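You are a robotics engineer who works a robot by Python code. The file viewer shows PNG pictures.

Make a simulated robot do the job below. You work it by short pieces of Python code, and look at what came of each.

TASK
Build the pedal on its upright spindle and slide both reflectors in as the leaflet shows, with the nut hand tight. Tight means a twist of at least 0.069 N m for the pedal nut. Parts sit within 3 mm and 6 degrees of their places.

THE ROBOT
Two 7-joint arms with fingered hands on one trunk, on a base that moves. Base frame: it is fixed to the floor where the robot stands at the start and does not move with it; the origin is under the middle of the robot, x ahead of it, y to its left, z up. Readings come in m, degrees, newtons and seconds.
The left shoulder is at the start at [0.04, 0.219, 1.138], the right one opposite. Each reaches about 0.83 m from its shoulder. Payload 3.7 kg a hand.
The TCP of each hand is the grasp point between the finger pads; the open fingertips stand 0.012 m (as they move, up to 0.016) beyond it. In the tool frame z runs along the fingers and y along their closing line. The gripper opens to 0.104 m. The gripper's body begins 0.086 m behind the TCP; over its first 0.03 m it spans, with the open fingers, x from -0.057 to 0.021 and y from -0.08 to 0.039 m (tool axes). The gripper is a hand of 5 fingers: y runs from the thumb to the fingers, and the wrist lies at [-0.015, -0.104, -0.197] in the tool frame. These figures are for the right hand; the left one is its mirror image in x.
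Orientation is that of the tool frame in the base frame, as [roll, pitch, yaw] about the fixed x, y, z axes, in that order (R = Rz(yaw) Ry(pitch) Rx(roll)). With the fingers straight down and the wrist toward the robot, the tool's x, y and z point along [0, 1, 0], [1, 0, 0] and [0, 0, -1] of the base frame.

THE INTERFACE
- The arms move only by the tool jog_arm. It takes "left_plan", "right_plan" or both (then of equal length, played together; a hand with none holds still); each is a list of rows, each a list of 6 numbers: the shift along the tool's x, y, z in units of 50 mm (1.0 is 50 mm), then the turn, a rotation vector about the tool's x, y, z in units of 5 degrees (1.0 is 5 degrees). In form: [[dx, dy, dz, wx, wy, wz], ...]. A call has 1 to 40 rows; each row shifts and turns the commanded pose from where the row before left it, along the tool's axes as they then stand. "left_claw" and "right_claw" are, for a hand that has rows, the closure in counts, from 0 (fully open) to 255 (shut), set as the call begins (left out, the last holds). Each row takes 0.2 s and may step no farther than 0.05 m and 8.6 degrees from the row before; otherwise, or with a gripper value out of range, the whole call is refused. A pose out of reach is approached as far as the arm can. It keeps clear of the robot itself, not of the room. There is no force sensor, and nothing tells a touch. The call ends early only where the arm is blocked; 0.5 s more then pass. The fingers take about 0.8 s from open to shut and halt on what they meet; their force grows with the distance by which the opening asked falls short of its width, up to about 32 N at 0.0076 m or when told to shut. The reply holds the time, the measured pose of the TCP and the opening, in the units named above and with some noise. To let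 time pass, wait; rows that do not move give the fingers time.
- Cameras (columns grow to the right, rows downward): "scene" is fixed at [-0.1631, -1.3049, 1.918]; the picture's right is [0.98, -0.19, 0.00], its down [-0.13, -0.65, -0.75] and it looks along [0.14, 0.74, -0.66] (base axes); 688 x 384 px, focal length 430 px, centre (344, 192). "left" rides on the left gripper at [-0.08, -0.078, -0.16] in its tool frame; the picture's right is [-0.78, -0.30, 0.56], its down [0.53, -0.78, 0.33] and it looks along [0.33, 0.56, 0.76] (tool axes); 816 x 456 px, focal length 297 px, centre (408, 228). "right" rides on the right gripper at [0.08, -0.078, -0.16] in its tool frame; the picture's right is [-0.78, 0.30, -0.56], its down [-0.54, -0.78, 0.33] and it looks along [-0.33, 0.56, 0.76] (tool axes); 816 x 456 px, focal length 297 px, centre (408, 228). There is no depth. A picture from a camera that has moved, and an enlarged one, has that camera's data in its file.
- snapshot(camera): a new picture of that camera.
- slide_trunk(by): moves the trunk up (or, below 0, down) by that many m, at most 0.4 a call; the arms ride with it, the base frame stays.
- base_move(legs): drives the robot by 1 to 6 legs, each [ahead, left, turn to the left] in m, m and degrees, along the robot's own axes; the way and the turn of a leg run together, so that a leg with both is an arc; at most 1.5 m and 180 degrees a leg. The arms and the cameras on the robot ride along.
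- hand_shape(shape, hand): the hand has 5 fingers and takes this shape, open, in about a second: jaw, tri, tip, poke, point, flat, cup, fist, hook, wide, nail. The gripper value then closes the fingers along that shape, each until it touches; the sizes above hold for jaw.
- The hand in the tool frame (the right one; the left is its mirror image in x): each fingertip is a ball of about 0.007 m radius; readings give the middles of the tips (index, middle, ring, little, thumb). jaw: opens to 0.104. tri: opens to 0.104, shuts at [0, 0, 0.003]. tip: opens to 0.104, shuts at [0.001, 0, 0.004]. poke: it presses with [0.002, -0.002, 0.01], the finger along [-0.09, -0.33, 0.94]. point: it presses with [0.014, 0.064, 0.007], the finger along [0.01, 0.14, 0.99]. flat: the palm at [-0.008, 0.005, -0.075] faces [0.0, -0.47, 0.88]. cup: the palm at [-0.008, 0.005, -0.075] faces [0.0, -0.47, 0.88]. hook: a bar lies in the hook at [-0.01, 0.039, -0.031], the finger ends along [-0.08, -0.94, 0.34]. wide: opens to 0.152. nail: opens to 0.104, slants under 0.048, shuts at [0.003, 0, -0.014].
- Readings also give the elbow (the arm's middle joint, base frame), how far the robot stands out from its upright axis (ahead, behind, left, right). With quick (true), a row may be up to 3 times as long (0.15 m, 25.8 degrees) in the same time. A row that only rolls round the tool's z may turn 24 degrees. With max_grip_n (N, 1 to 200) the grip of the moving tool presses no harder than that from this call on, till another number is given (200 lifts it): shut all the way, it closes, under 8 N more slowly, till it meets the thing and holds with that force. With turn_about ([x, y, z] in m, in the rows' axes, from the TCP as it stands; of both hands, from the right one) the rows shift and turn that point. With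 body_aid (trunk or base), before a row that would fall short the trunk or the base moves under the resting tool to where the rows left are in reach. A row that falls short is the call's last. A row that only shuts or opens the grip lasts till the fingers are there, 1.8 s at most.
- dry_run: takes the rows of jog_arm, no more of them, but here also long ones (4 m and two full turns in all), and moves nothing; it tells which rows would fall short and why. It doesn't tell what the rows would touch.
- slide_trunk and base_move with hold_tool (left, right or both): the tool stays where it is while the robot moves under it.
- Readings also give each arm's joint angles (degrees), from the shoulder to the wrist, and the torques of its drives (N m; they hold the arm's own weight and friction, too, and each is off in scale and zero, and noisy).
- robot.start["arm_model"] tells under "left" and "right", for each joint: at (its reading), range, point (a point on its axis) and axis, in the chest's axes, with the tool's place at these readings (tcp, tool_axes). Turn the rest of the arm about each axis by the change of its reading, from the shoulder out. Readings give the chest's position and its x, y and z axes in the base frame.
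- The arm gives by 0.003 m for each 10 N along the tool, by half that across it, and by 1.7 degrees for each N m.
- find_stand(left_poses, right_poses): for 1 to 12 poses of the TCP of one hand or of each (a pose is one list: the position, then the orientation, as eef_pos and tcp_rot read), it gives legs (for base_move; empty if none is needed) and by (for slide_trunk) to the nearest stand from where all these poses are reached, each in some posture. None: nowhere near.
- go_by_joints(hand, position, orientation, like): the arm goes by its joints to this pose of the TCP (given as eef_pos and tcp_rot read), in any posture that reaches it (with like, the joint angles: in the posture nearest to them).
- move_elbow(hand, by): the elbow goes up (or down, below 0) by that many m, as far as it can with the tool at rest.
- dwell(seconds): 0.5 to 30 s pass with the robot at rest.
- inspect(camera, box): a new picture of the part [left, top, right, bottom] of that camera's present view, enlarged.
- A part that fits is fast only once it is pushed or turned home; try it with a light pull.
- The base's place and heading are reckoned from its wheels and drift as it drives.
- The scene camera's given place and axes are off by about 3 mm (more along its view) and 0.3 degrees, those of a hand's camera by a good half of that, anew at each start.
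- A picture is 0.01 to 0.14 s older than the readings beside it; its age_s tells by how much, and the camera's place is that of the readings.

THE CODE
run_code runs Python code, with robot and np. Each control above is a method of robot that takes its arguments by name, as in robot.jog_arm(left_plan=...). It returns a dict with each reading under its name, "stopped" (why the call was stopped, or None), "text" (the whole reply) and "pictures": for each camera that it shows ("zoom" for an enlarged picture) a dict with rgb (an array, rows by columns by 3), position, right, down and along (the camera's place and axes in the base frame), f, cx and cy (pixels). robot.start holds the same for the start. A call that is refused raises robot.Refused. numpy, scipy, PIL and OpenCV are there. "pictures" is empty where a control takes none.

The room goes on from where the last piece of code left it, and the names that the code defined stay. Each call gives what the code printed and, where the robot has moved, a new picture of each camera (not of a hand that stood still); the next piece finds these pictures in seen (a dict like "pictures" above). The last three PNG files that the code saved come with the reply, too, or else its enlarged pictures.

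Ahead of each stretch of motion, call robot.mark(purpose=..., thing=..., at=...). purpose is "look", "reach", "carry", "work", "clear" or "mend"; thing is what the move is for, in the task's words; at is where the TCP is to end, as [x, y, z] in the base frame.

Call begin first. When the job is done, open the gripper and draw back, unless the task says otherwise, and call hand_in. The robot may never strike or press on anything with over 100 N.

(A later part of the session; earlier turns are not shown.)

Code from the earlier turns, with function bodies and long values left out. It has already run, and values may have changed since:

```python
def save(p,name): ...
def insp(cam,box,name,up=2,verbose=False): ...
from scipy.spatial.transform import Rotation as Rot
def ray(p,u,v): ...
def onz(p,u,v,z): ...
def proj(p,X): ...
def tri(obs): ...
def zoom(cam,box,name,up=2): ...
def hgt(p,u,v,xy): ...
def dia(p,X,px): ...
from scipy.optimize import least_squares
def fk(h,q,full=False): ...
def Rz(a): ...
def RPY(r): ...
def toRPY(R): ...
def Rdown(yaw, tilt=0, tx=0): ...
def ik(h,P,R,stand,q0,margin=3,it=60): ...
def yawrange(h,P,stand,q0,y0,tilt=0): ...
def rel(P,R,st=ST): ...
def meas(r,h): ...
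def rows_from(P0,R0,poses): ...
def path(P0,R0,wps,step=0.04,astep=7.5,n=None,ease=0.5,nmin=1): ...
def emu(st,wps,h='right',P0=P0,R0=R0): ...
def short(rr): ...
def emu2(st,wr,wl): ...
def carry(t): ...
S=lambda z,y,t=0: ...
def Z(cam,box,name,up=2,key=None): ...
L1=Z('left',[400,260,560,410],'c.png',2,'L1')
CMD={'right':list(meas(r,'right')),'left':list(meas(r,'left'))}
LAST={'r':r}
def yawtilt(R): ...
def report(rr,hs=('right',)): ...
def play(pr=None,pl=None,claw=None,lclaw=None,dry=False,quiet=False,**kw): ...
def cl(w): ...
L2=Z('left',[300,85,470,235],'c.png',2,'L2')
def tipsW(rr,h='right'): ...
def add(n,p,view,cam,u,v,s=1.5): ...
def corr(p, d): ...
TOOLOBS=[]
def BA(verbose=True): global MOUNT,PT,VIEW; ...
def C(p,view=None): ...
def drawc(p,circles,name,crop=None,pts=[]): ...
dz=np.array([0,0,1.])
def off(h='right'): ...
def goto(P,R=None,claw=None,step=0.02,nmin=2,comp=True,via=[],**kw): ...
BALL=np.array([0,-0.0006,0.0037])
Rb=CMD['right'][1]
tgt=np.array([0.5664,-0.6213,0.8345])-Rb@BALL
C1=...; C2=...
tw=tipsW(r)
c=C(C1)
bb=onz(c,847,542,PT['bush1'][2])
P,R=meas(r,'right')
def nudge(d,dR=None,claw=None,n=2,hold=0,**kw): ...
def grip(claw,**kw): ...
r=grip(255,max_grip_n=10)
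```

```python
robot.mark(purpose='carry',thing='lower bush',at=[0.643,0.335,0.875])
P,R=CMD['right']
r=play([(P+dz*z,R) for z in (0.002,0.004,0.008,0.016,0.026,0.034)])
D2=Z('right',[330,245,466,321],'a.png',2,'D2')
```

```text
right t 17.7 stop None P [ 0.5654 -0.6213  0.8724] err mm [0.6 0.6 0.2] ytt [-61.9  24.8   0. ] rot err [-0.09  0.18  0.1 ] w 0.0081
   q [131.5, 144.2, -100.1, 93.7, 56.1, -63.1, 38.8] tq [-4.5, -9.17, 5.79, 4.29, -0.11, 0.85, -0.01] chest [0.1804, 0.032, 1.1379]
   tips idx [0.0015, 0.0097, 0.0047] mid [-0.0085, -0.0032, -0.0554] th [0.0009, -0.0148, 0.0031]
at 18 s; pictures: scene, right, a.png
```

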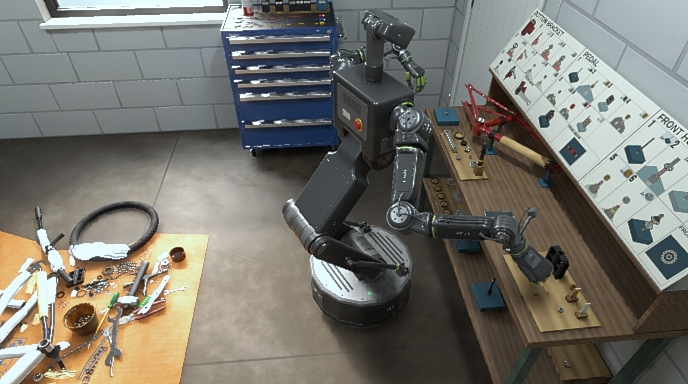

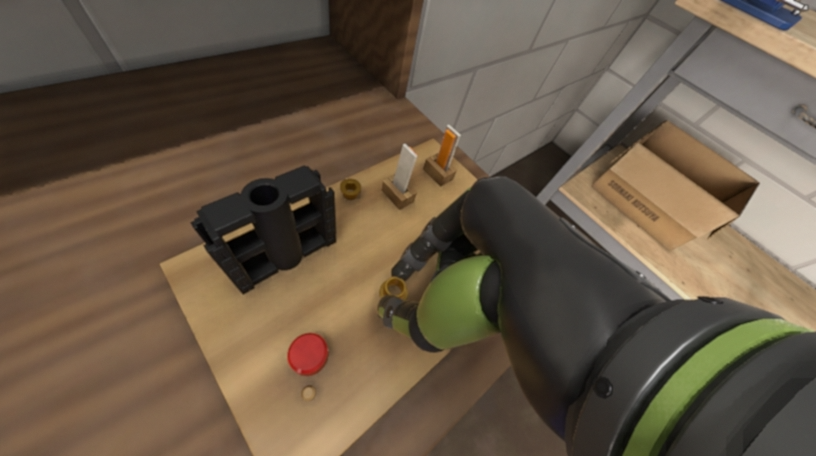

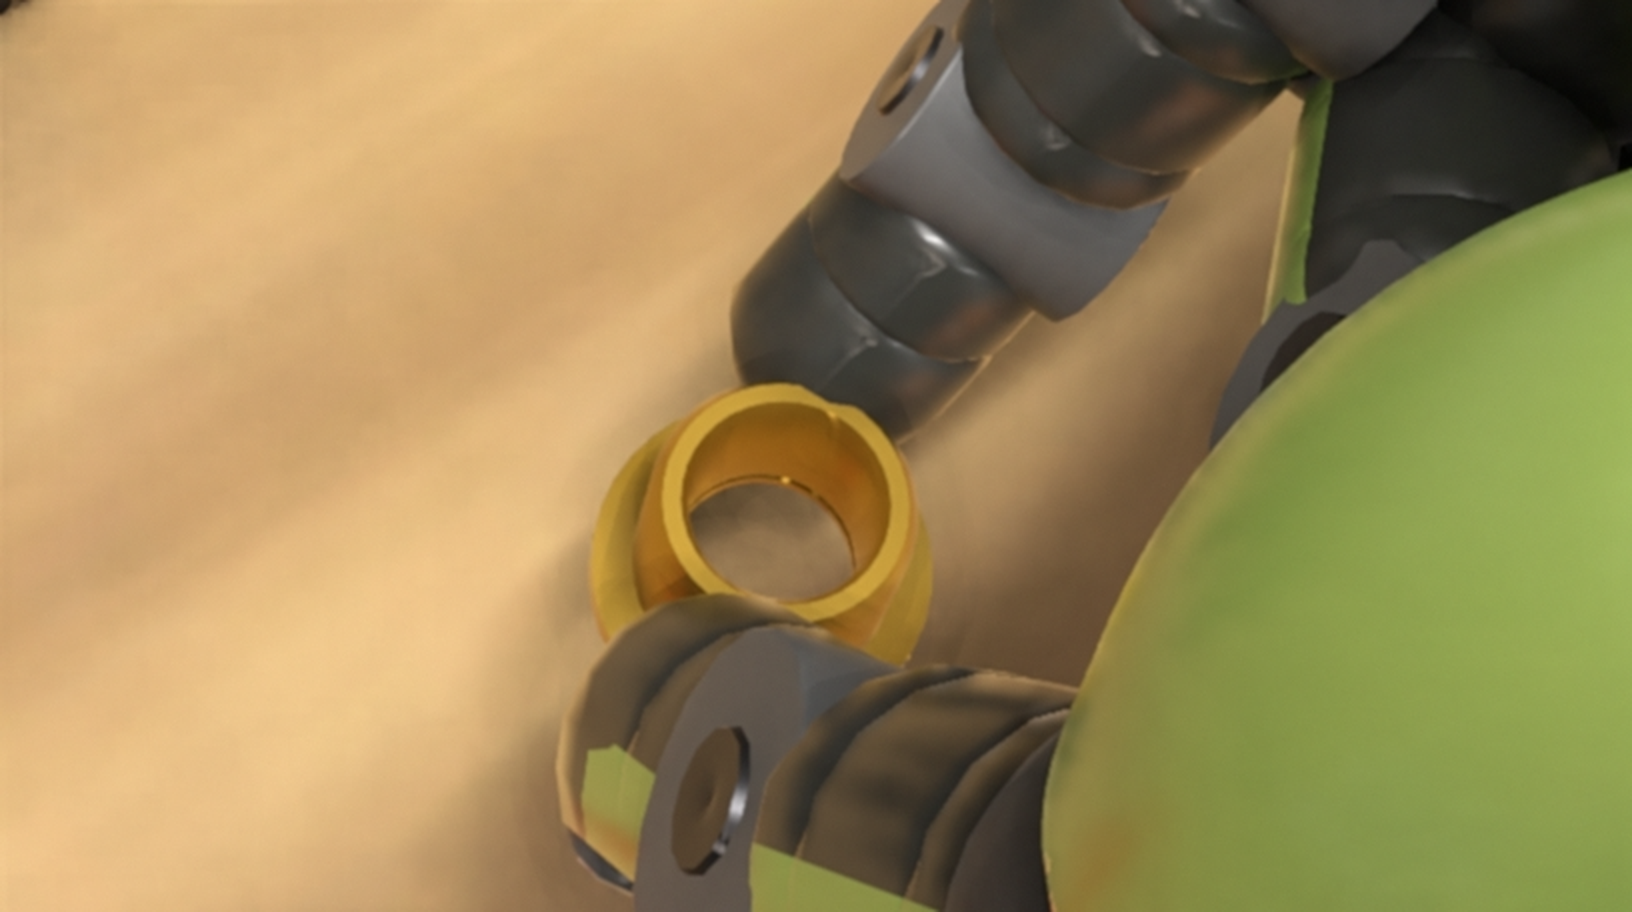

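```python
def plane(p,a,b):
    o,d1=ray(p,*a);_,d2=ray(p,*b); n=np.cross(d1,d2); n/=np.linalg.norm(n); return n,n@o
def line_at_y(pl,ys): return [np.linalg.solve(np.array([pl[0][0],pl[1][0],[0,1,0]]),[pl[0][1],pl[1][1],y]) for y in ys]
print('upper stay',line_at_y([plane(C(L1),(440,115),(1580,255)),plane(C(L2),(20,570),(465,10))],[0.2,0.26,0.335,0.4]))
def fitcirc(p,pts,rad,X0,fixz=None,normal=dz):
    # centre of a level circle of known radius from image points
    def f(x):
        X=np.r_[x[:2],fixz if fixz is not None else x[2]]; out=[]
        rr=rad if rad else x[-1]
        for u,v in pts:
            o,d=ray(p,u,v); Q=o+d*((X-o)@normal)/(d@normal); out.append(np.linalg.norm(Q-X)-rr)
        return np.array(out)*1000
    x0=list(X0[:2] if fixz is not None else X0)+([] if rad else [0.006])
    s=least_squares(f,x0,x_scale=0.001); X=np.r_[s.x[:2],fixz if fixz is not None else s.x[2]]
    return X,(rad if rad else s.x[-1]),np.abs(s.fun).max()
P,R=meas(r,'right'); c=C(D2)
bt=onz(c,788,501,P[2]-0.002); print('bush top',bt,'tool',R.T@(bt-P))
drawc(c,[(bt,0.0057),(bt,0.0069),(bt-0.0105*dz,0.01)],'a.png',[500,250,1100,800])
HB=R.T@(bt-0.012*dz-P)  # bush bottom centre in tool
SPT=PT['sptop'].copy()
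Rs=Rdown(5,25); hov=SPT+0.015*dz-Rs@HB; print(hov)
def carry_wps(t,z=1.05): return [((0.635,-0.45,z-0.02),Rdown(-42,t)),((0.68,-0.28,z),Rdown(-22,t)),((0.69,-0.10,z),Rdown(-5,t)),((0.67,0.1,z),Rdown(5,t))]
w=[((0.575,-0.60,0.955),Rdown(-58,25))]+carry_wps(25)+[(hov+[0.003,-0.05,0.04],Rs),(hov,Rs)]
pr=path(*CMD['right'],w,step=0.045); print(len(pr))
play(pr,dry=True)
```

```text
upper stay [array([0.7145, 0.2   , 0.9293]), array([0.7283, 0.26  , 0.9359]), array([0.7456, 0.335 , 0.9442]), array([0.7605, 0.4   , 0.9514])]
bush top [ 0.5673 -0.6209  0.8704] tool [0.0008 0.0005 0.0026]
[0.6426 0.3329 0.9856]
26
dry: every row is in reach
at 18 s; pictures: scene, a.png
```

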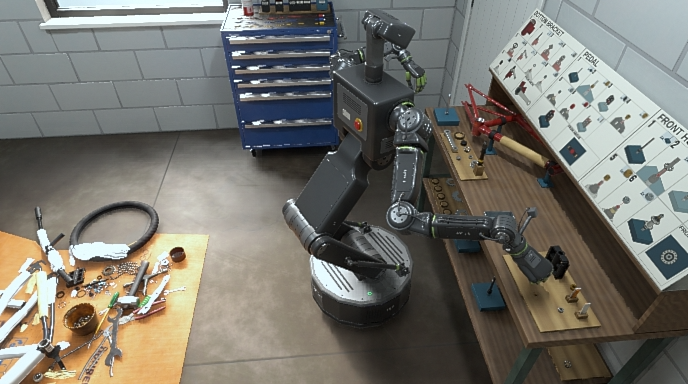

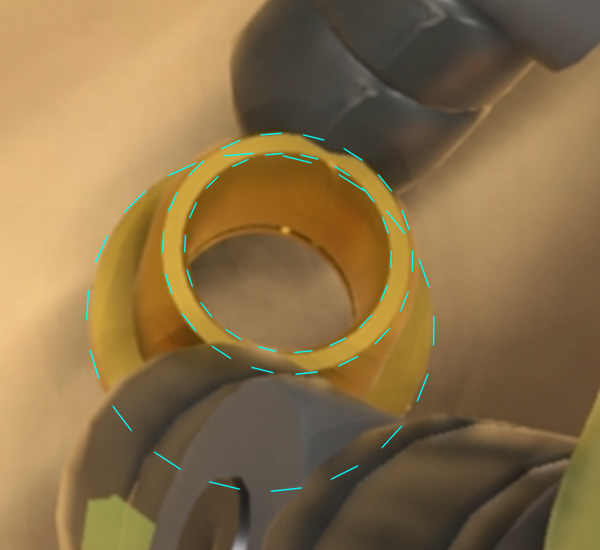

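```python
Rs=Rdown(0,25); hov=SPT+0.015*dz-Rs@HB
w=[((0.575,-0.60,0.955),Rdown(-58,25))]+carry_wps(25)+[(hov+[0.003,-0.05,0.04],Rs),(hov,Rs)]
pr=path(*CMD['right'],w,step=0.045)
if play(pr+[(hov-0.11*dz,Rs)],dry=True):
    r=play(pr)
def box(cam,X,w=136,pic=None):
    p=pic or robot.snapshot(camera=cam)['pictures'][cam]; u=proj(p,X); h=w*(456/816)
    W,H=(688,384) if cam=='scene' else (816,456)
    u0=np.clip(u[0]-w/2,0,W-w); v0=np.clip(u[1]-h/2,0,H-h)
    return [u0,v0,u0+w,v0+h]
E1=Z('right',box('right',SPT+0.01*dz),'a.png',2,'E1')
E2=Z('left',box('left',SPT+0.01*dz),'b.png',2,'E2')
```

```text
dry: every row is in reach
right t 24.0 stop None P [0.6429 0.3342 0.9843] err mm [ 0.4  1.3 -1.3] ytt [ 0.14 25.1   0.08] rot err [0.1  0.09 0.14] w 0.01
   q [105.8, 3.5, -104.8, 89.8, 61.2, -69.2, 125.5] tq [15.51, 2.1, 6.08, -1.65, -0.85, 0.05, -0.05] chest [0.1821, 0.0359, 1.1381]
   tips idx [0.0015, 0.0097, 0.0047] mid [-0.0074, -0.0026, -0.057] th [0.0009, -0.0148, 0.0031]
at 24 s; pictures: scene, right, a.png, b.png
```

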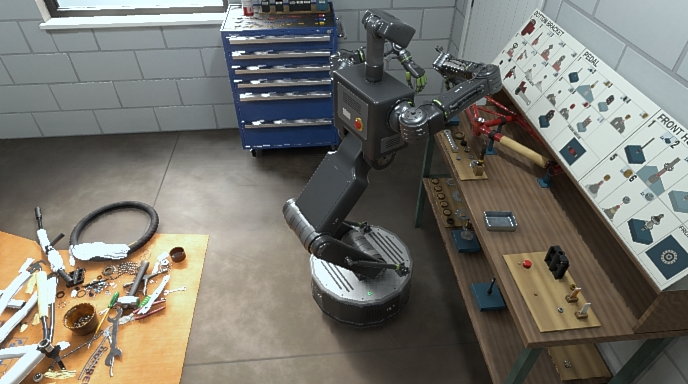

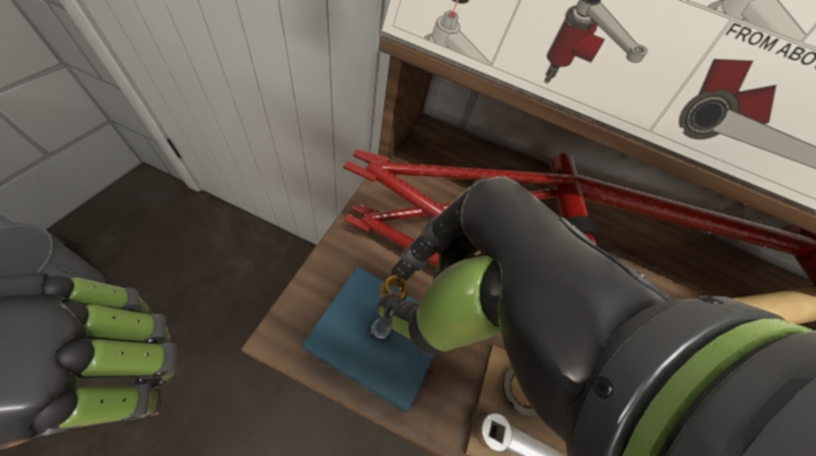

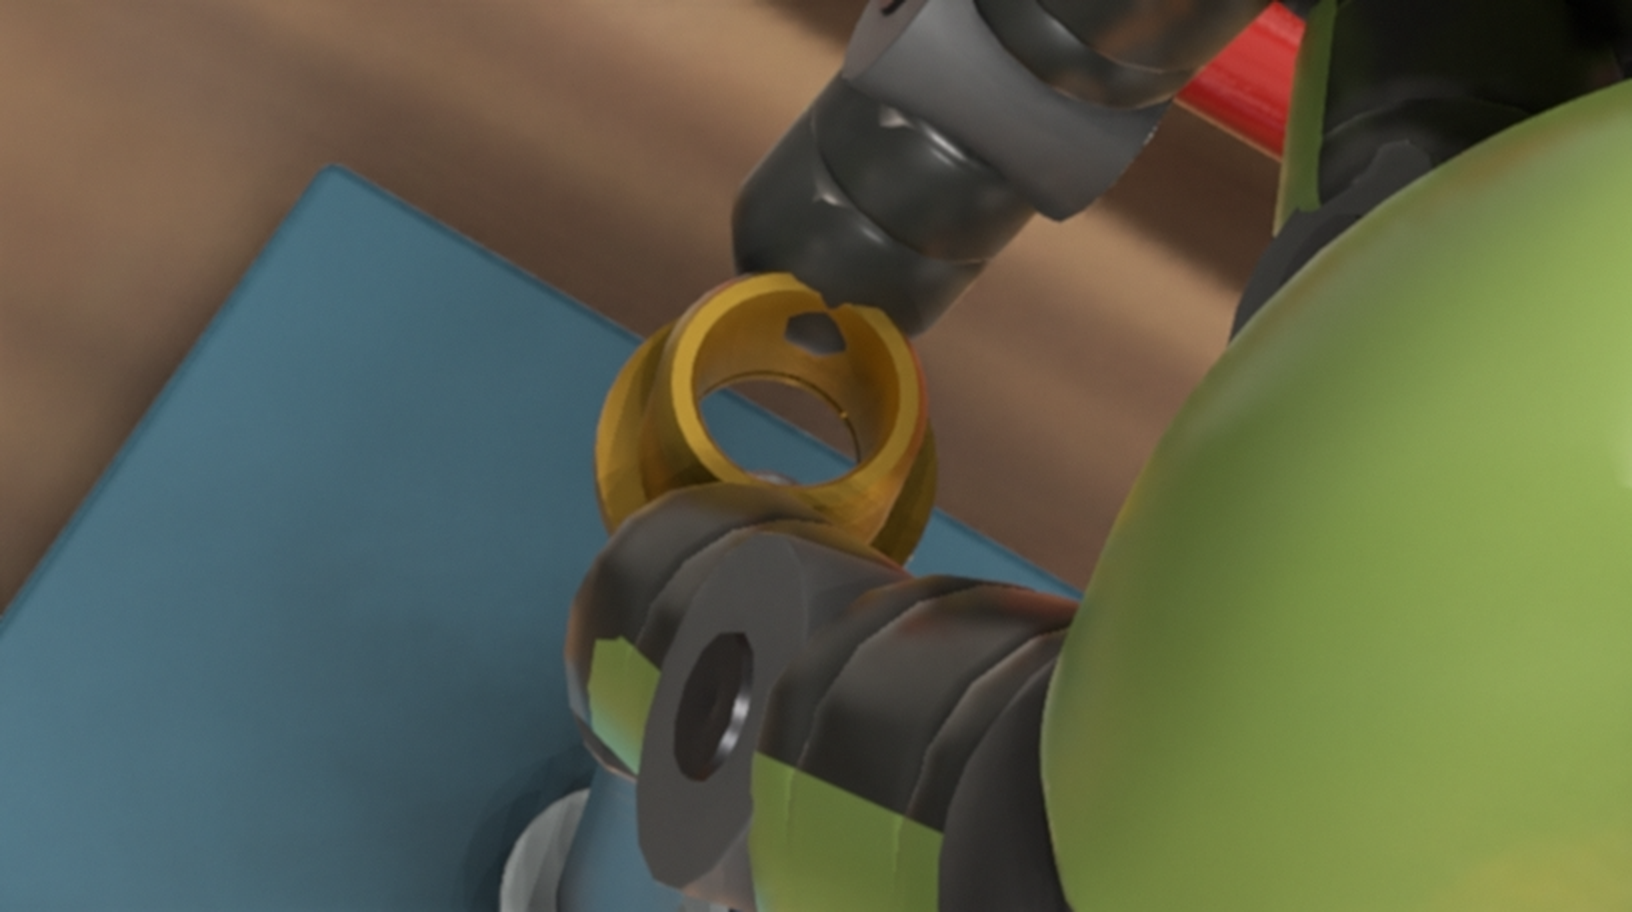

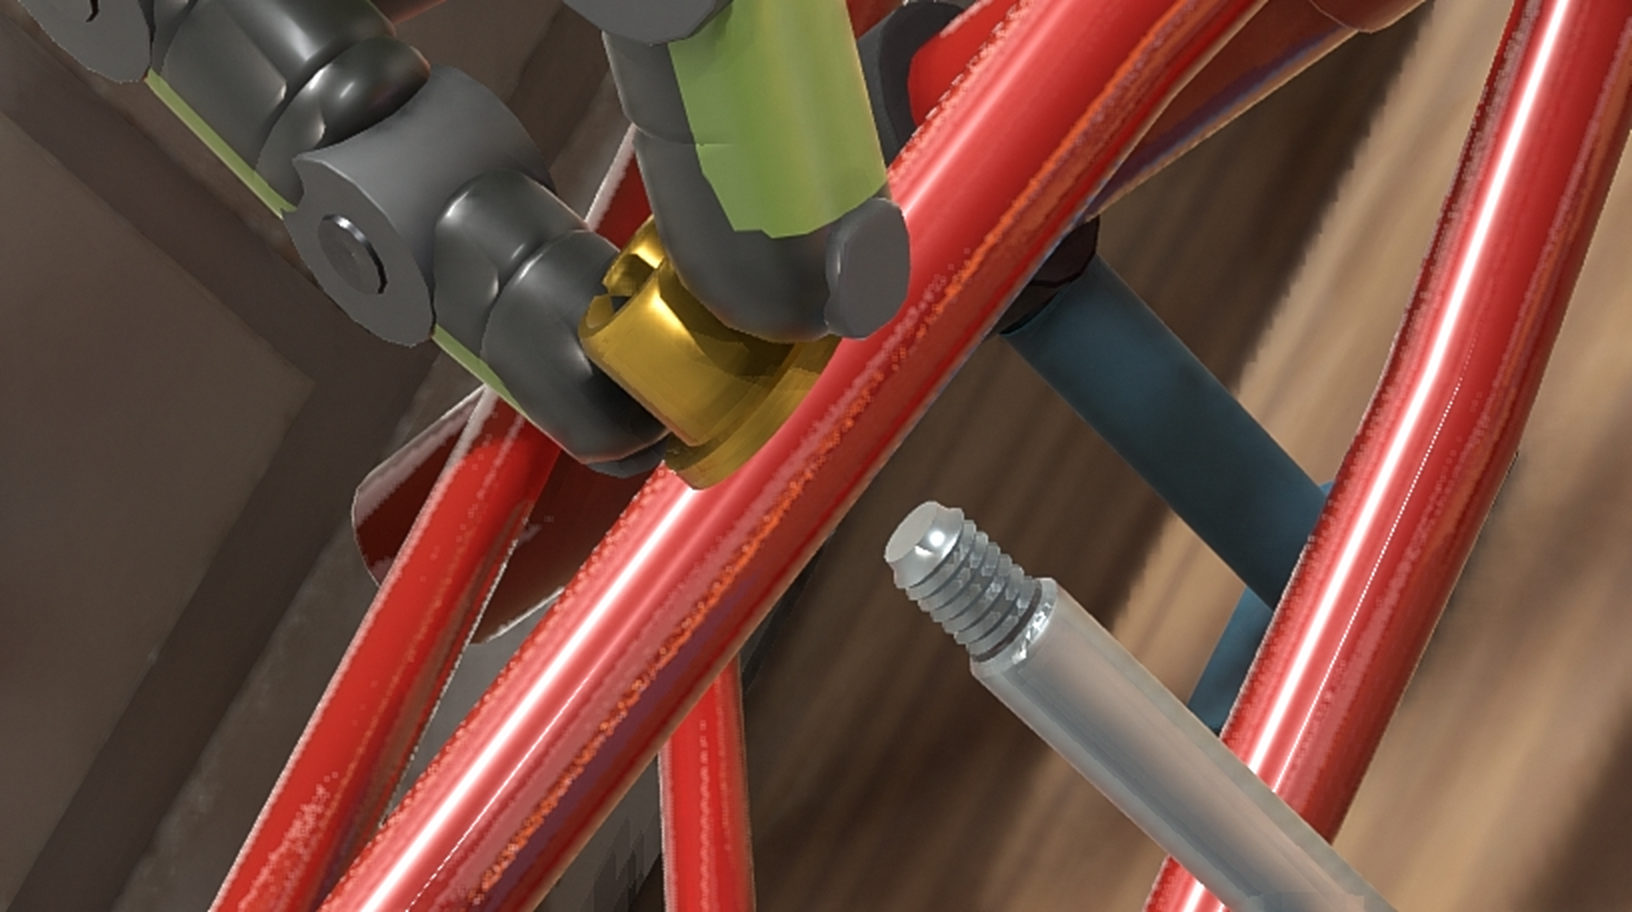

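```python
E3=Z('right',[290,250,460,420],'a.png',2,'E3')
E4=Z('left',[300,85,470,235],'b.png',2,'E4')
print(E4['position']-L2['position'],E4['along']-L2['along'])
```

```text
[ 0.0009  0.0028 -0.0003] [-0.0007 -0.0013  0.    ]
at 24 s; pictures: a.png, b.png
```

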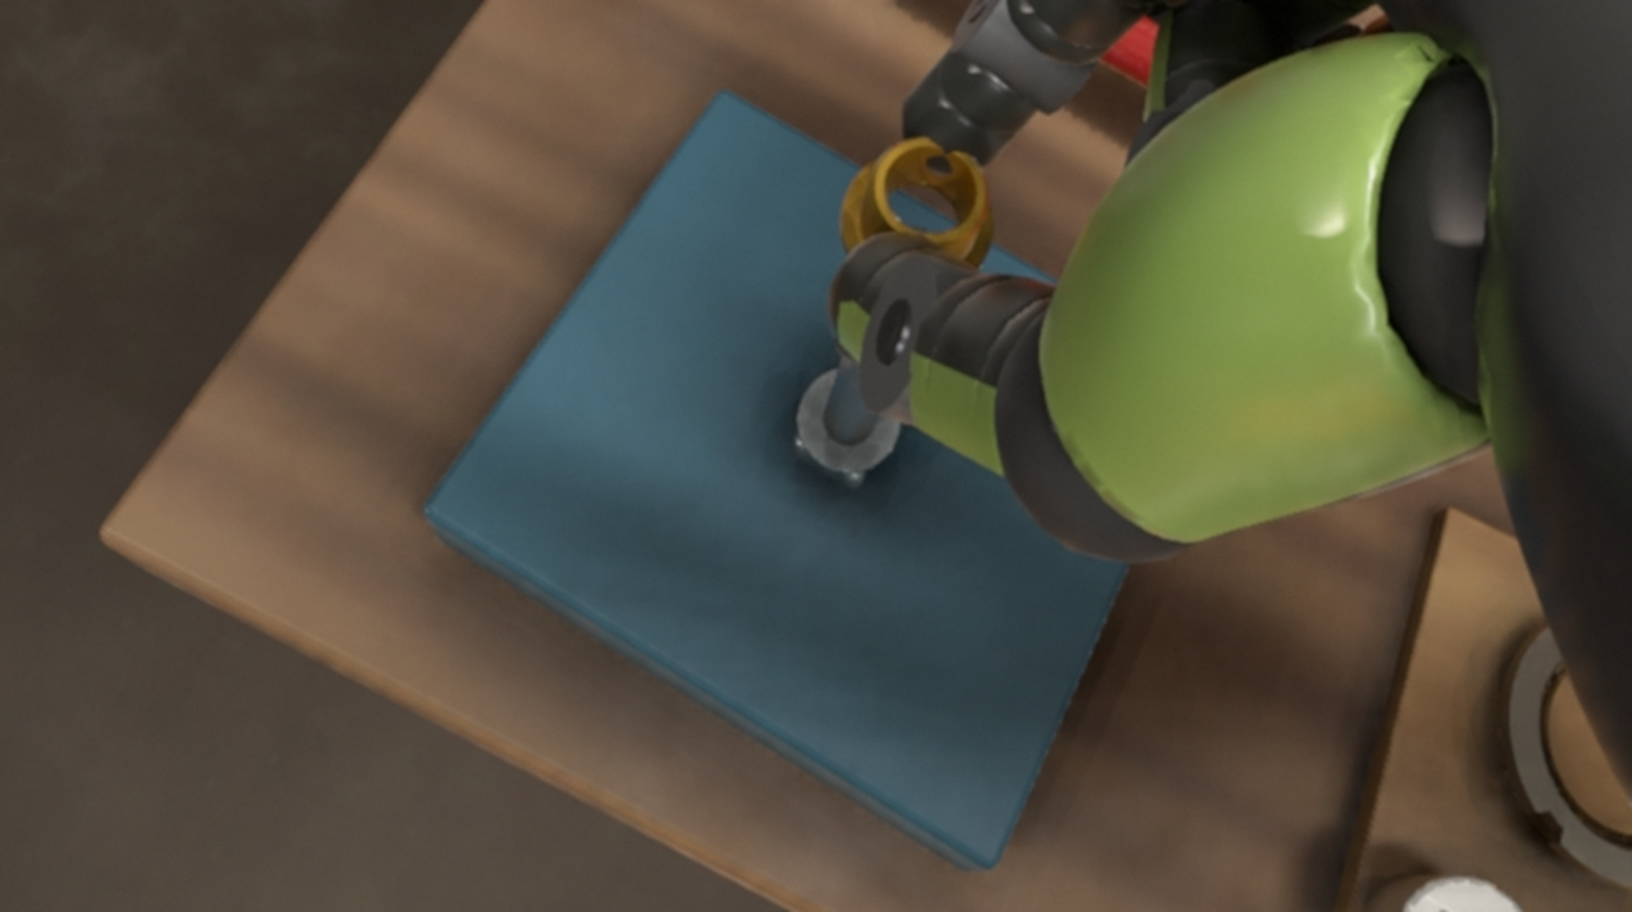

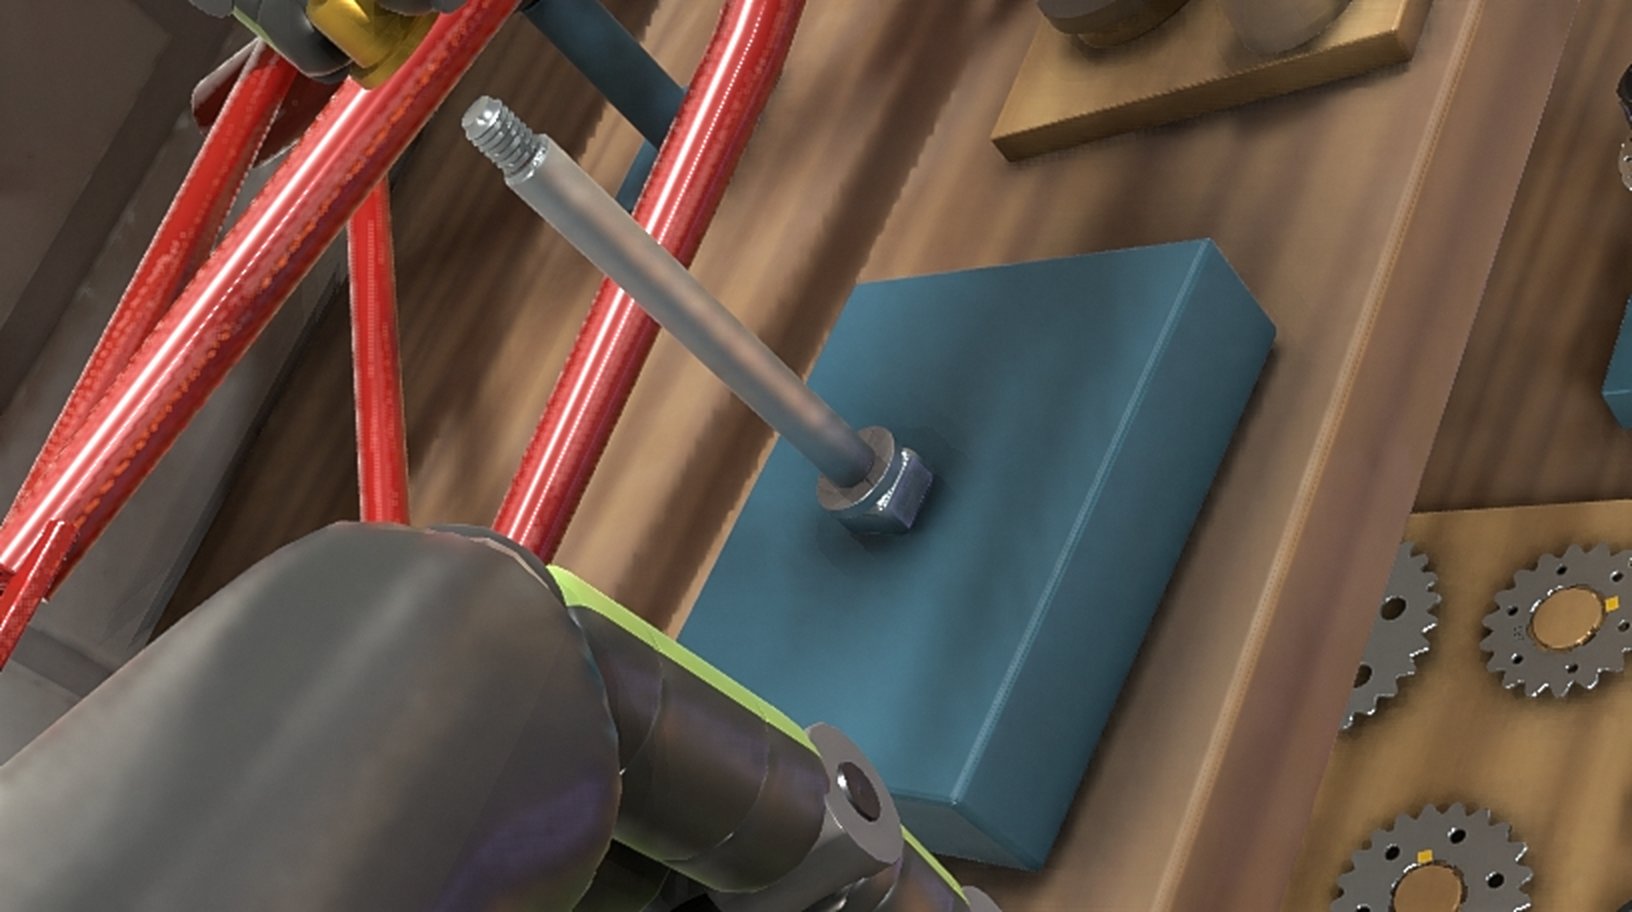

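```python
TOOLOBS=[(a,b,c_,d,e,40) for a,b,c_,d,e,f_ in TOOLOBS]
for n,(p,u,v) in {'blk1':(E3,723,90),'blk4':(E3,425,513),'blk3':(E3,995,866),'collar':(E3,848,421)}.items(): add(n,p,'E','right',u,v,2)
for n,(p,u,v) in {'sptop':(E2,910,531),'blk2':(E4,856,284),'blk3':(E4,1209,239),'blk4':(E4,956,802),'collar':(E4,856,467)}.items(): add(n,p,'L3','left',u,v)
BA()
SPT=PT['sptop'].copy()
def tiltR(a): return Rot.from_rotvec([a[0],a[1],0]).as_matrix()
def circ_dist(p,X,Rm,h,rad,u,v):
    a=np.linspace(0,2*np.pi,361); uv=proj(p,X+(np.stack([np.cos(a)*rad,np.sin(a)*rad,0*a+h],1))@Rm.T)
    q=np.array([u,v]); A=uv[:-1];B=uv[1:]; t=np.clip(((q-A)*(B-A)).sum(1)/((B-A)**2).sum(1),0,1); N=A+(B-A)*t[:,None]; d=np.linalg.norm(N-q,axis=1); i=d.argmin()
    cen=uv[:-1].mean(0); return d[i]*np.sign(np.dot(q-N[i],N[i]-cen))
def side_dist(p,X,Rm,rad,u,v):
    o,d=ray(p,u,v); ax=Rm[:,2]; n=np.cross(d,ax); n/=np.linalg.norm(n); dist=abs((o-X)@n); return (dist-rad)*p['f']/np.dot(X-o,p['along'])
def fitpart(X0,items,tiltsig=0.05,zsig=0.004):
    def f(x):
        X=x[:3]; Rm=tiltR(x[3:5]); out=[]
        for it in items:
            p=it[0]
            if it[1]=='c': out+=[circ_dist(p,X,Rm,it[2],it[3],*q)/2 for q in it[4]]
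            elif it[1]=='s': out+=[side_dist(p,X,Rm,it[2],*q)/2 for q in it[3]]
            elif it[1]=='p': out+=list((proj(p,X+Rm@np.array([0,0,it[2]]))-it[3])/2)
        return np.r_[out,x[3:5]/tiltsig,(X-X0)/zsig]
    s=least_squares(f,np.r_[X0,0,0],x_scale=[.001]*3+[.01]*2); print('fit res',np.round(s.fun[:-5]*2,1))
    return s.x[:3],tiltR(s.x[3:5]),np.degrees(s.x[3:5])
cR=C(E1,'E'); cL=C(E2,'L3')
X,Rm,tl=fitpart(SPT+0.015*dz,[(cR,'c',0.012,0.0057,[(692,385),(715,319),(775,288),(901,398),(870,462),(812,487),(730,462)]),
  (cR,'c',0.002,0.01,[(612,385),(598,440),(606,510),(935,470),(915,545)]),
  (cL,'c',0.0,0.01,[(700,489),(735,474),(775,437),(812,388)]),
  (cL,'s',0.0074,[(600,369),(655,417)]),(cL,'c',0.012,0.0069,[(579,330),(590,300),(625,246)])])
print('bush bottom - tip',(X-SPT)*1000,'tilt',tl)
ax=Rm[:,2]
drawc(cL,[(X,0.01,Rm),(X+0.002*ax,0.01,Rm),(X+0.012*ax,0.0069,Rm),(SPT,0.003),(SPT-0.0115*dz,0.005)],'a.png',[480,150,1180,750])
drawc(cR,[(X+0.002*ax,0.01,Rm),(X+0.012*ax,0.0069,Rm),(X+0.012*ax,0.0057,Rm),(X+0.001*ax,0.0053,Rm),(SPT,0.003),(SPT-0.002*dz,0.004),(PT['collar'],0.0095)],'b.png',[450,200,1100,912])
```

```text
blk1 [0.7016 0.3848 0.8482] [1.  0.5 0.5]
blk2 [0.6808 0.2683 0.8482] [0.2 0.5 0.7 0.3]
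blk3 [0.5842 0.2858 0.8482] [1.  0.2 0.3 1.1 0.5]
blk4 [0.6048 0.4019 0.8479] [0.7 0.1 0.2 0.5]
bore [ 0.6503 -0.5854  0.906 ] [0.4 0.3 0.2 0.3]
bush1 [ 0.5664 -0.6205  0.8382] [0.4 0.5 0.6 0.2]
bush2 [ 0.6687 -0.6649  0.8377] [0.4 0.3 0.2 0.1]
cap [ 0.5755 -0.5556  0.8422] [0.9 1.2 1.3 1.1]
collar [0.6429 0.3351 0.8617] [1.5 0.2 1.5 1.4 0.3]
cornerFL [ 0.7002 -0.5144  0.8259] [0.5 0.1 0.6]
cornerFR [ 0.6771 -0.7938  0.8253] [1.5 0.9 0.5 1.2]
cornerNR [ 0.4985 -0.779   0.8251] [0. 0.]
h1 [ 0.627  -0.6908  0.8271] [0.3 1.  1.  1.3]
h2 [ 0.622  -0.7456  0.8274] [0.5 0.6 0.3 0.5]
nut [ 0.5889 -0.7284  0.8341] [0.8 0.6]
peg1 [ 0.558  -0.5424  0.8296] [0.4 0.5 0.4 0.5]
peg2 [ 0.5479 -0.6622  0.8317] [0.2 0.1]
r1a [ 0.6477 -0.7018  0.8864] [0.3 1.1 0.7 0.6]
r1b [ 0.6326 -0.7001  0.8862] [0.4 0.7 1.3 0.6]
r2a [ 0.6431 -0.7551  0.8863] [0.2 1.8 1.3]
r2b [ 0.6282 -0.7533  0.8861] [0.8 0.8 0.8]
sptop [0.6431 0.3351 0.9562] [0.6 0.6 1.  0.5]
right [ 1.14 -1.77 -2.29] [-0.08 -0.    0.15]
left [-0.54  0.3   2.75] [-0.04 -0.03 -0.02]
scene [ 2.97  2.49 -4.51] [-0.04 -0.24  0.02]
A [-0.41 -0.02 -0.24] [-0.03 -0.03  0.06]
B [ 0.73  0.3  -0.1 ] [-0.01  0.04 -0.06]
C [-0.29 -0.36  0.24] [ 0.02 -0.02  0.01]
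E [-0.03 -0.07 -0.19] [-0.    0.    0.03]
L1 [-0.22  0.11  0.02] [-0.   -0.03 -0.  ]
L2 [ 0.11 -0.09 -0.33] [ 0.01  0.02 -0.  ]
L3 [0.04 0.02 0.66] [-0.02  0.    0.  ]
tool res [ 0.3069 -0.1311  0.6828  0.4619 -0.1402 -0.9536]
fit res [ 1.7  4.3  5.1  0.8 -1.2 -0.7  1.2 -3.  -5.  -3.8 -5.8 -7.3 -7.9 -0.1  2.5  1.8 -6.5 -6.6 -5.1 -1.8  0.5]
bush bottom - tip [-2.8604  1.9136 15.4723] tilt [0.5776 2.8394]
at 24 s; pictures: a.png, b.png
```

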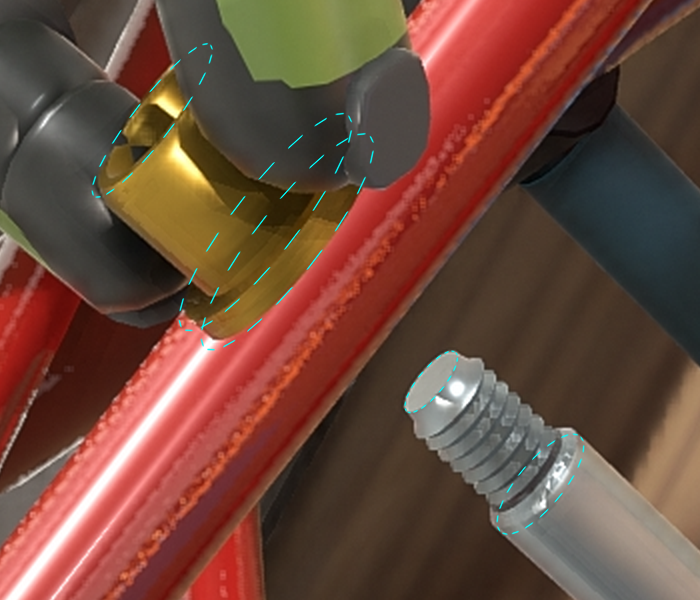

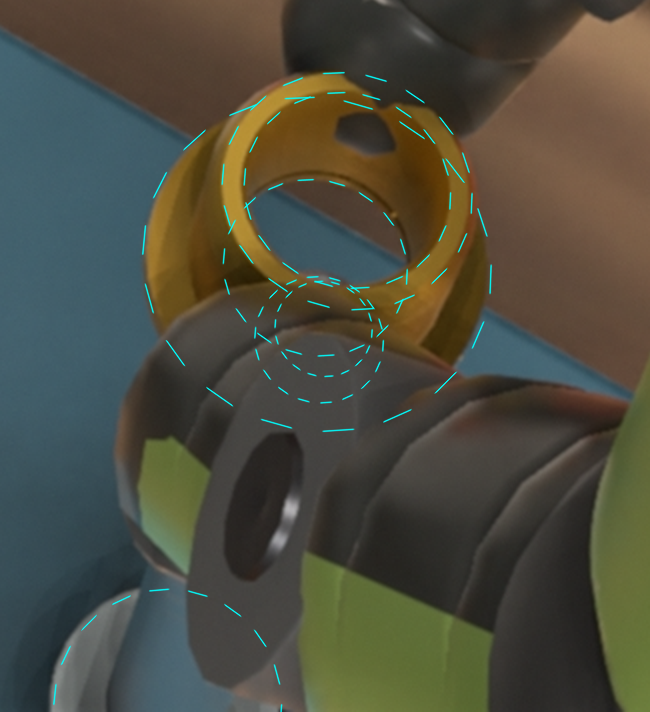

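```python
def place(Xnow,Rm,Xwant,frac=1.0,n=3,**kw):
    # move so that the held part's point Xnow goes to Xwant and its tilt Rm is undone
    P,R=CMD['right']; Pm,_=meas(LAST['r'],'right')
    dR=Rot.from_rotvec(-frac*Rot.from_matrix(Rm).as_rotvec()).as_matrix()
    Pn=np.array(Xwant)+dR@(Pm-Xnow)
    return nudge(Pn-Pm,dR,n=n,**kw)
r=place(X,Rm,SPT+0.004*dz,claw=255,max_grip_n=6)
F1=Z('right',box('right',SPT+0.008*dz),'a.png',2,'F1')
F2=Z('left',box('left',SPT+0.005*dz),'b.png',2,'F2')
```

```text
right t 25.0 stop None P [0.6423 0.3329 0.9732] err mm [-2.4  1.8 -1.1] ytt [ 0.21 24.25 -2.41] rot err [-0.19  0.19  0.19] w 0.0076
   q [105.2, 2.7, -106.6, 91.0, 57.5, -70.1, 127.7] tq [15.39, 2.24, 5.98, -1.56, -0.89, -0.06, -0.02] chest [0.1821, 0.0361, 1.1381]
   tips idx [0.0008, 0.01, 0.0047] mid [-0.0079, -0.0029, -0.0544] th [0.0009, -0.0148, 0.0031]
at 25 s; pictures: scene, right, a.png, b.png
```

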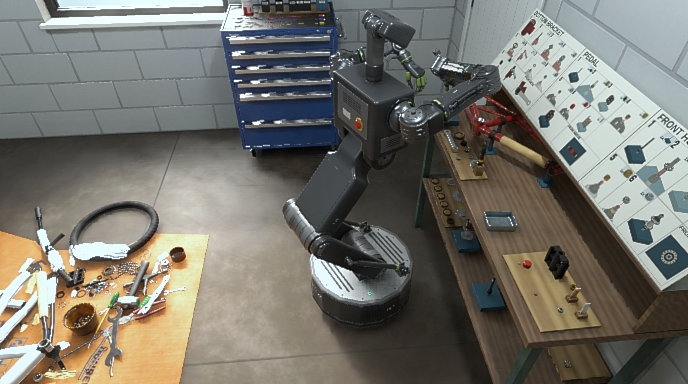

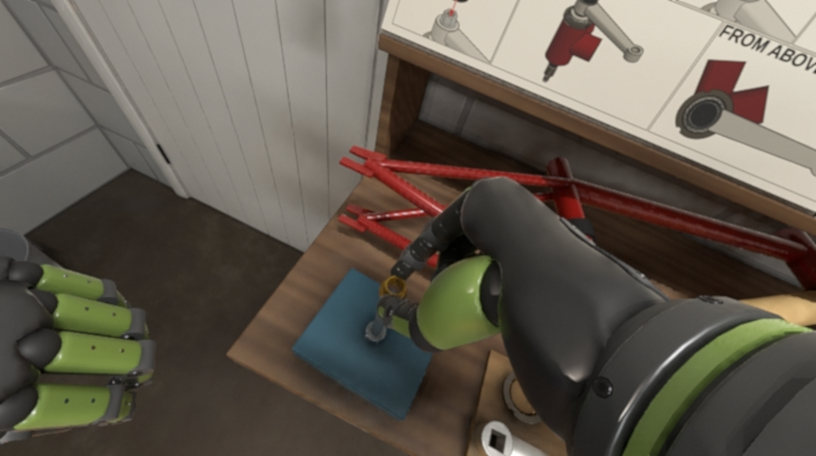

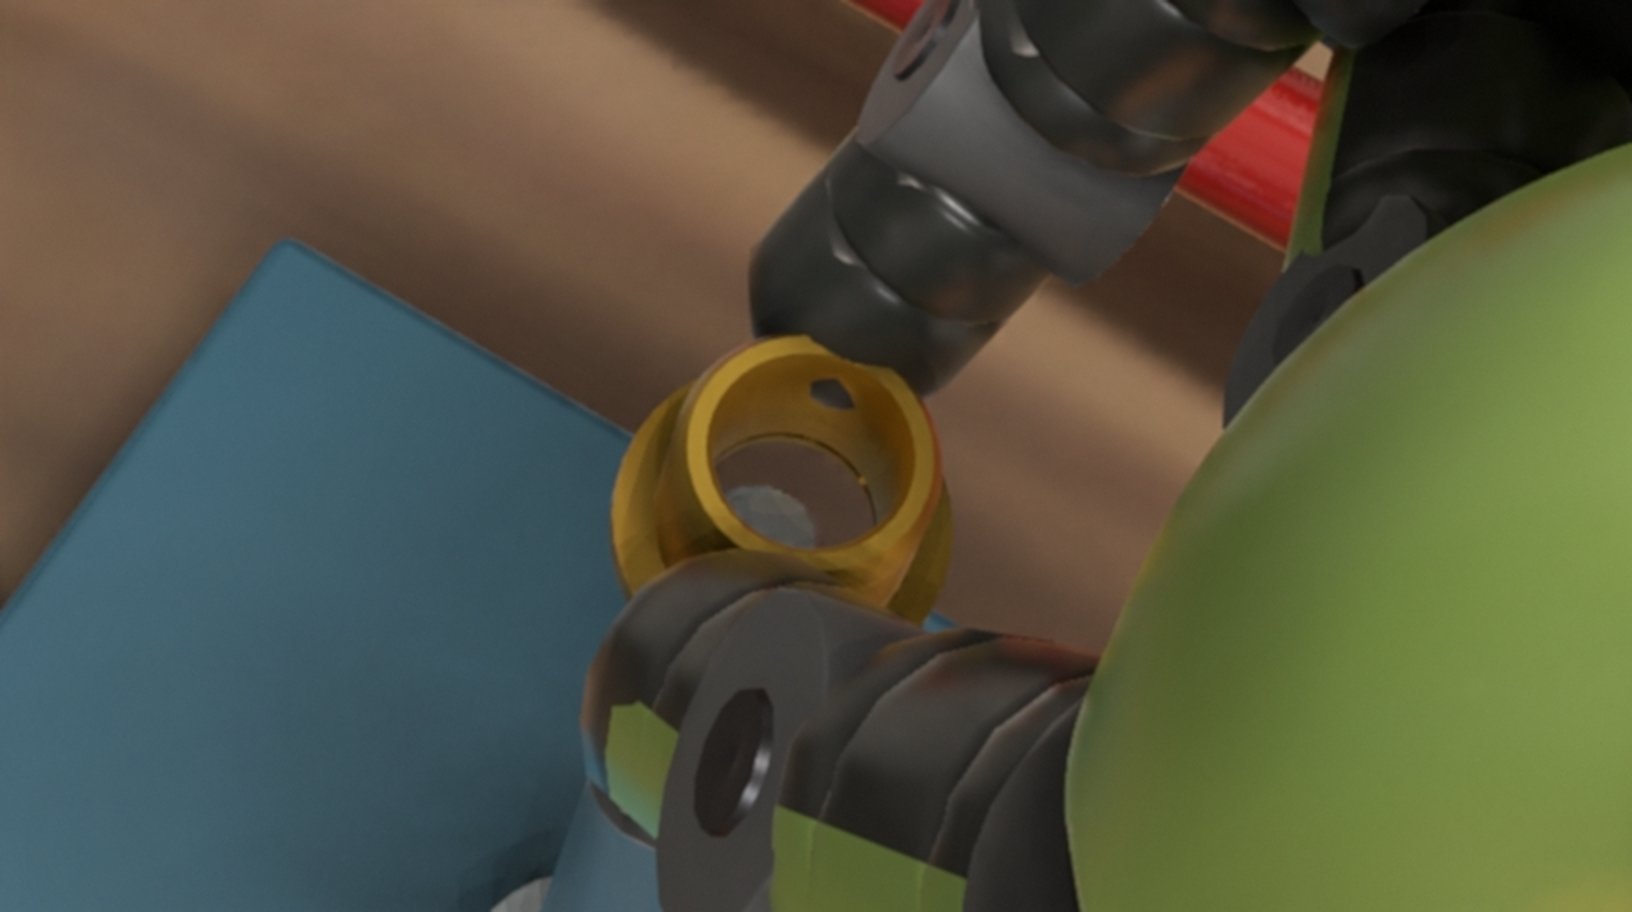

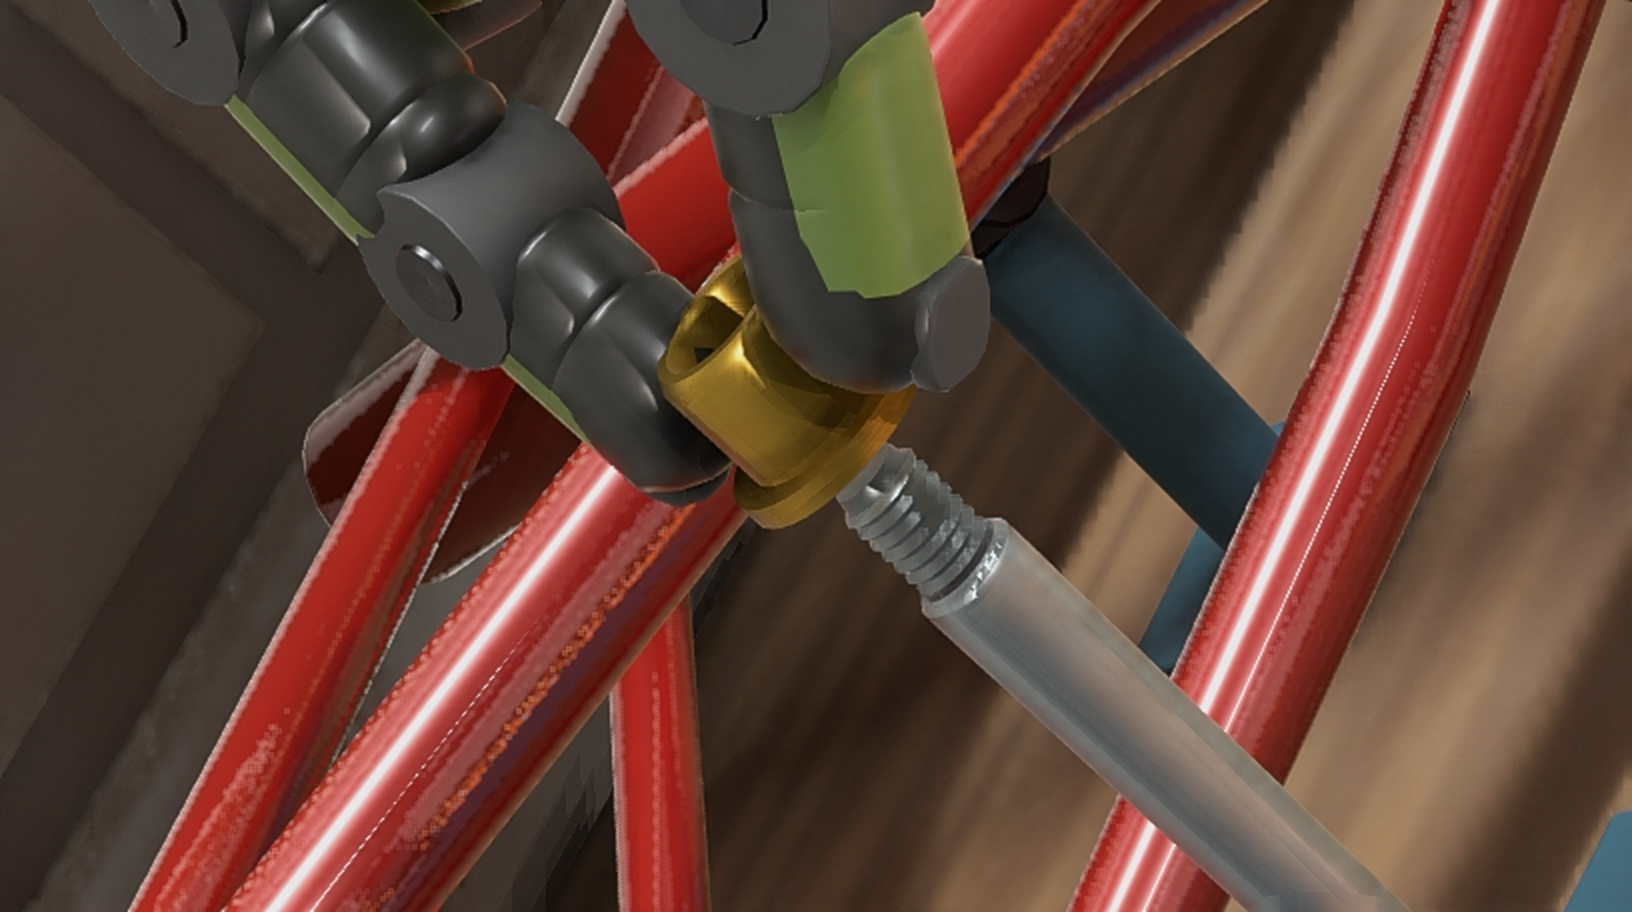

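```python
def anchor(p,X,uv):
    q=dict(p); o,d=ray(p,*uv); t=np.dot(X-o,d); q['position']=np.array(p['position'])+(X-(o+t*d)); print('anchor shift mm',np.round((q['position']-p['position'])*1000,2)); return q
cR=anchor(C(F1),SPT,(754,540)); cL=anchor(C(F2),SPT,(861,472))
X,Rm,tl=fitpart(SPT+0.004*dz,[(cR,'c',0.0118,0.0056,[(707,447),(732,381),(792,354),(915,462),(885,524),(826,548),(745,524)]),
  (cR,'c',0.002,0.0097,[(627,450),(612,505),(620,572),(953,540),(935,605)]),
  (cL,'c',0.0,0.0097,[(772,529),(810,514),(850,478),(890,428)]),
  (cL,'s',0.0072,[(680,413),(728,457)]),(cL,'c',0.0118,0.0068,[(660,373),(673,335),(705,288)])])
print('bush bottom - tip',(X-SPT)*1000,'tilt',tl)
ax=Rm[:,2]
drawc(cL,[(X,0.0097,Rm),(X+0.002*ax,0.0097,Rm),(X+0.0118*ax,0.0068,Rm),(SPT,0.003),(SPT-0.0115*dz,0.005)],'a.png',[480,150,1180,750])
drawc(cR,[(X+0.002*ax,0.0097,Rm),(X+0.0118*ax,0.0068,Rm),(X+0.0118*ax,0.0056,Rm),(X+0.001*ax,0.0053,Rm),(SPT,0.003),(SPT-0.002*dz,0.004),(PT['collar'],0.0095)],'b.png',[450,200,1100,912])
```

```text
anchor shift mm [ 1.11 -0.93  0.5 ]
anchor shift mm [-0.15  0.01 -0.39]
fit res [ 1.3  4.   3.6  5.2  3.6  1.   1.5  1.9  2.1  3.7  3.4  3.4 -0.3  0.6 -0.2 -0.2  1.5  2.3 -2.1 -0.4  0.9]
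bush bottom - tip [-0.5881 -1.1271  3.3656] tilt [-0.7431  0.01  ]
at 25 s; pictures: a.png, b.png
```

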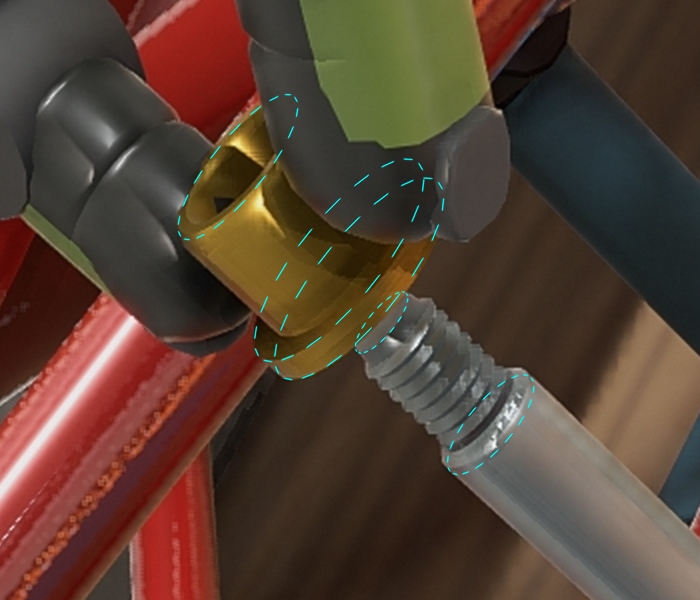

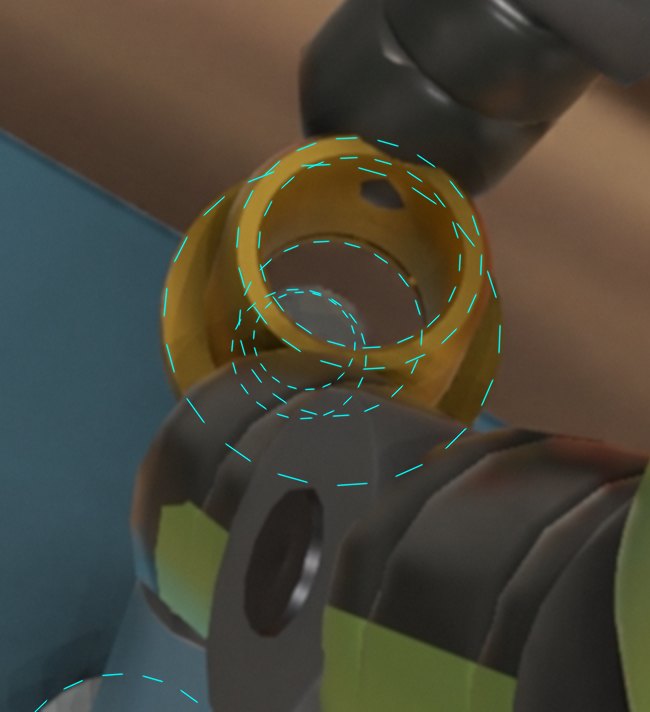

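```python
P,R=CMD['right']; d=np.array([0.0006,0.0011,0])
r=play([(P+d-dz*z,R) for z in (0.001,0.005,0.009,0.0115)])
G1=Z('right',box('right',SPT),'a.png',2,'G1')
G2=Z('left',box('left',SPT+0.005*dz),'b.png',2,'G2')
```

```text
right t 26.2 stop None P [0.645  0.3328 0.9615] err mm [-0.3  0.6 -1.3] ytt [ 0.01 24.15 -2.42] rot err [-0.29  0.19 -0.01] w 0.0076
   q [104.0, 2.5, -107.2, 90.8, 56.2, -69.7, 128.5] tq [15.12, 1.27, 6.03, -1.41, -0.92, -0.05, -0.02] chest [0.1821, 0.036, 1.1381]
   tips idx [0.0008, 0.01, 0.0047] mid [-0.0079, -0.0029, -0.0544] th [0.0009, -0.0148, 0.0031]
at 26 s; pictures: scene, right, a.png, b.png
```

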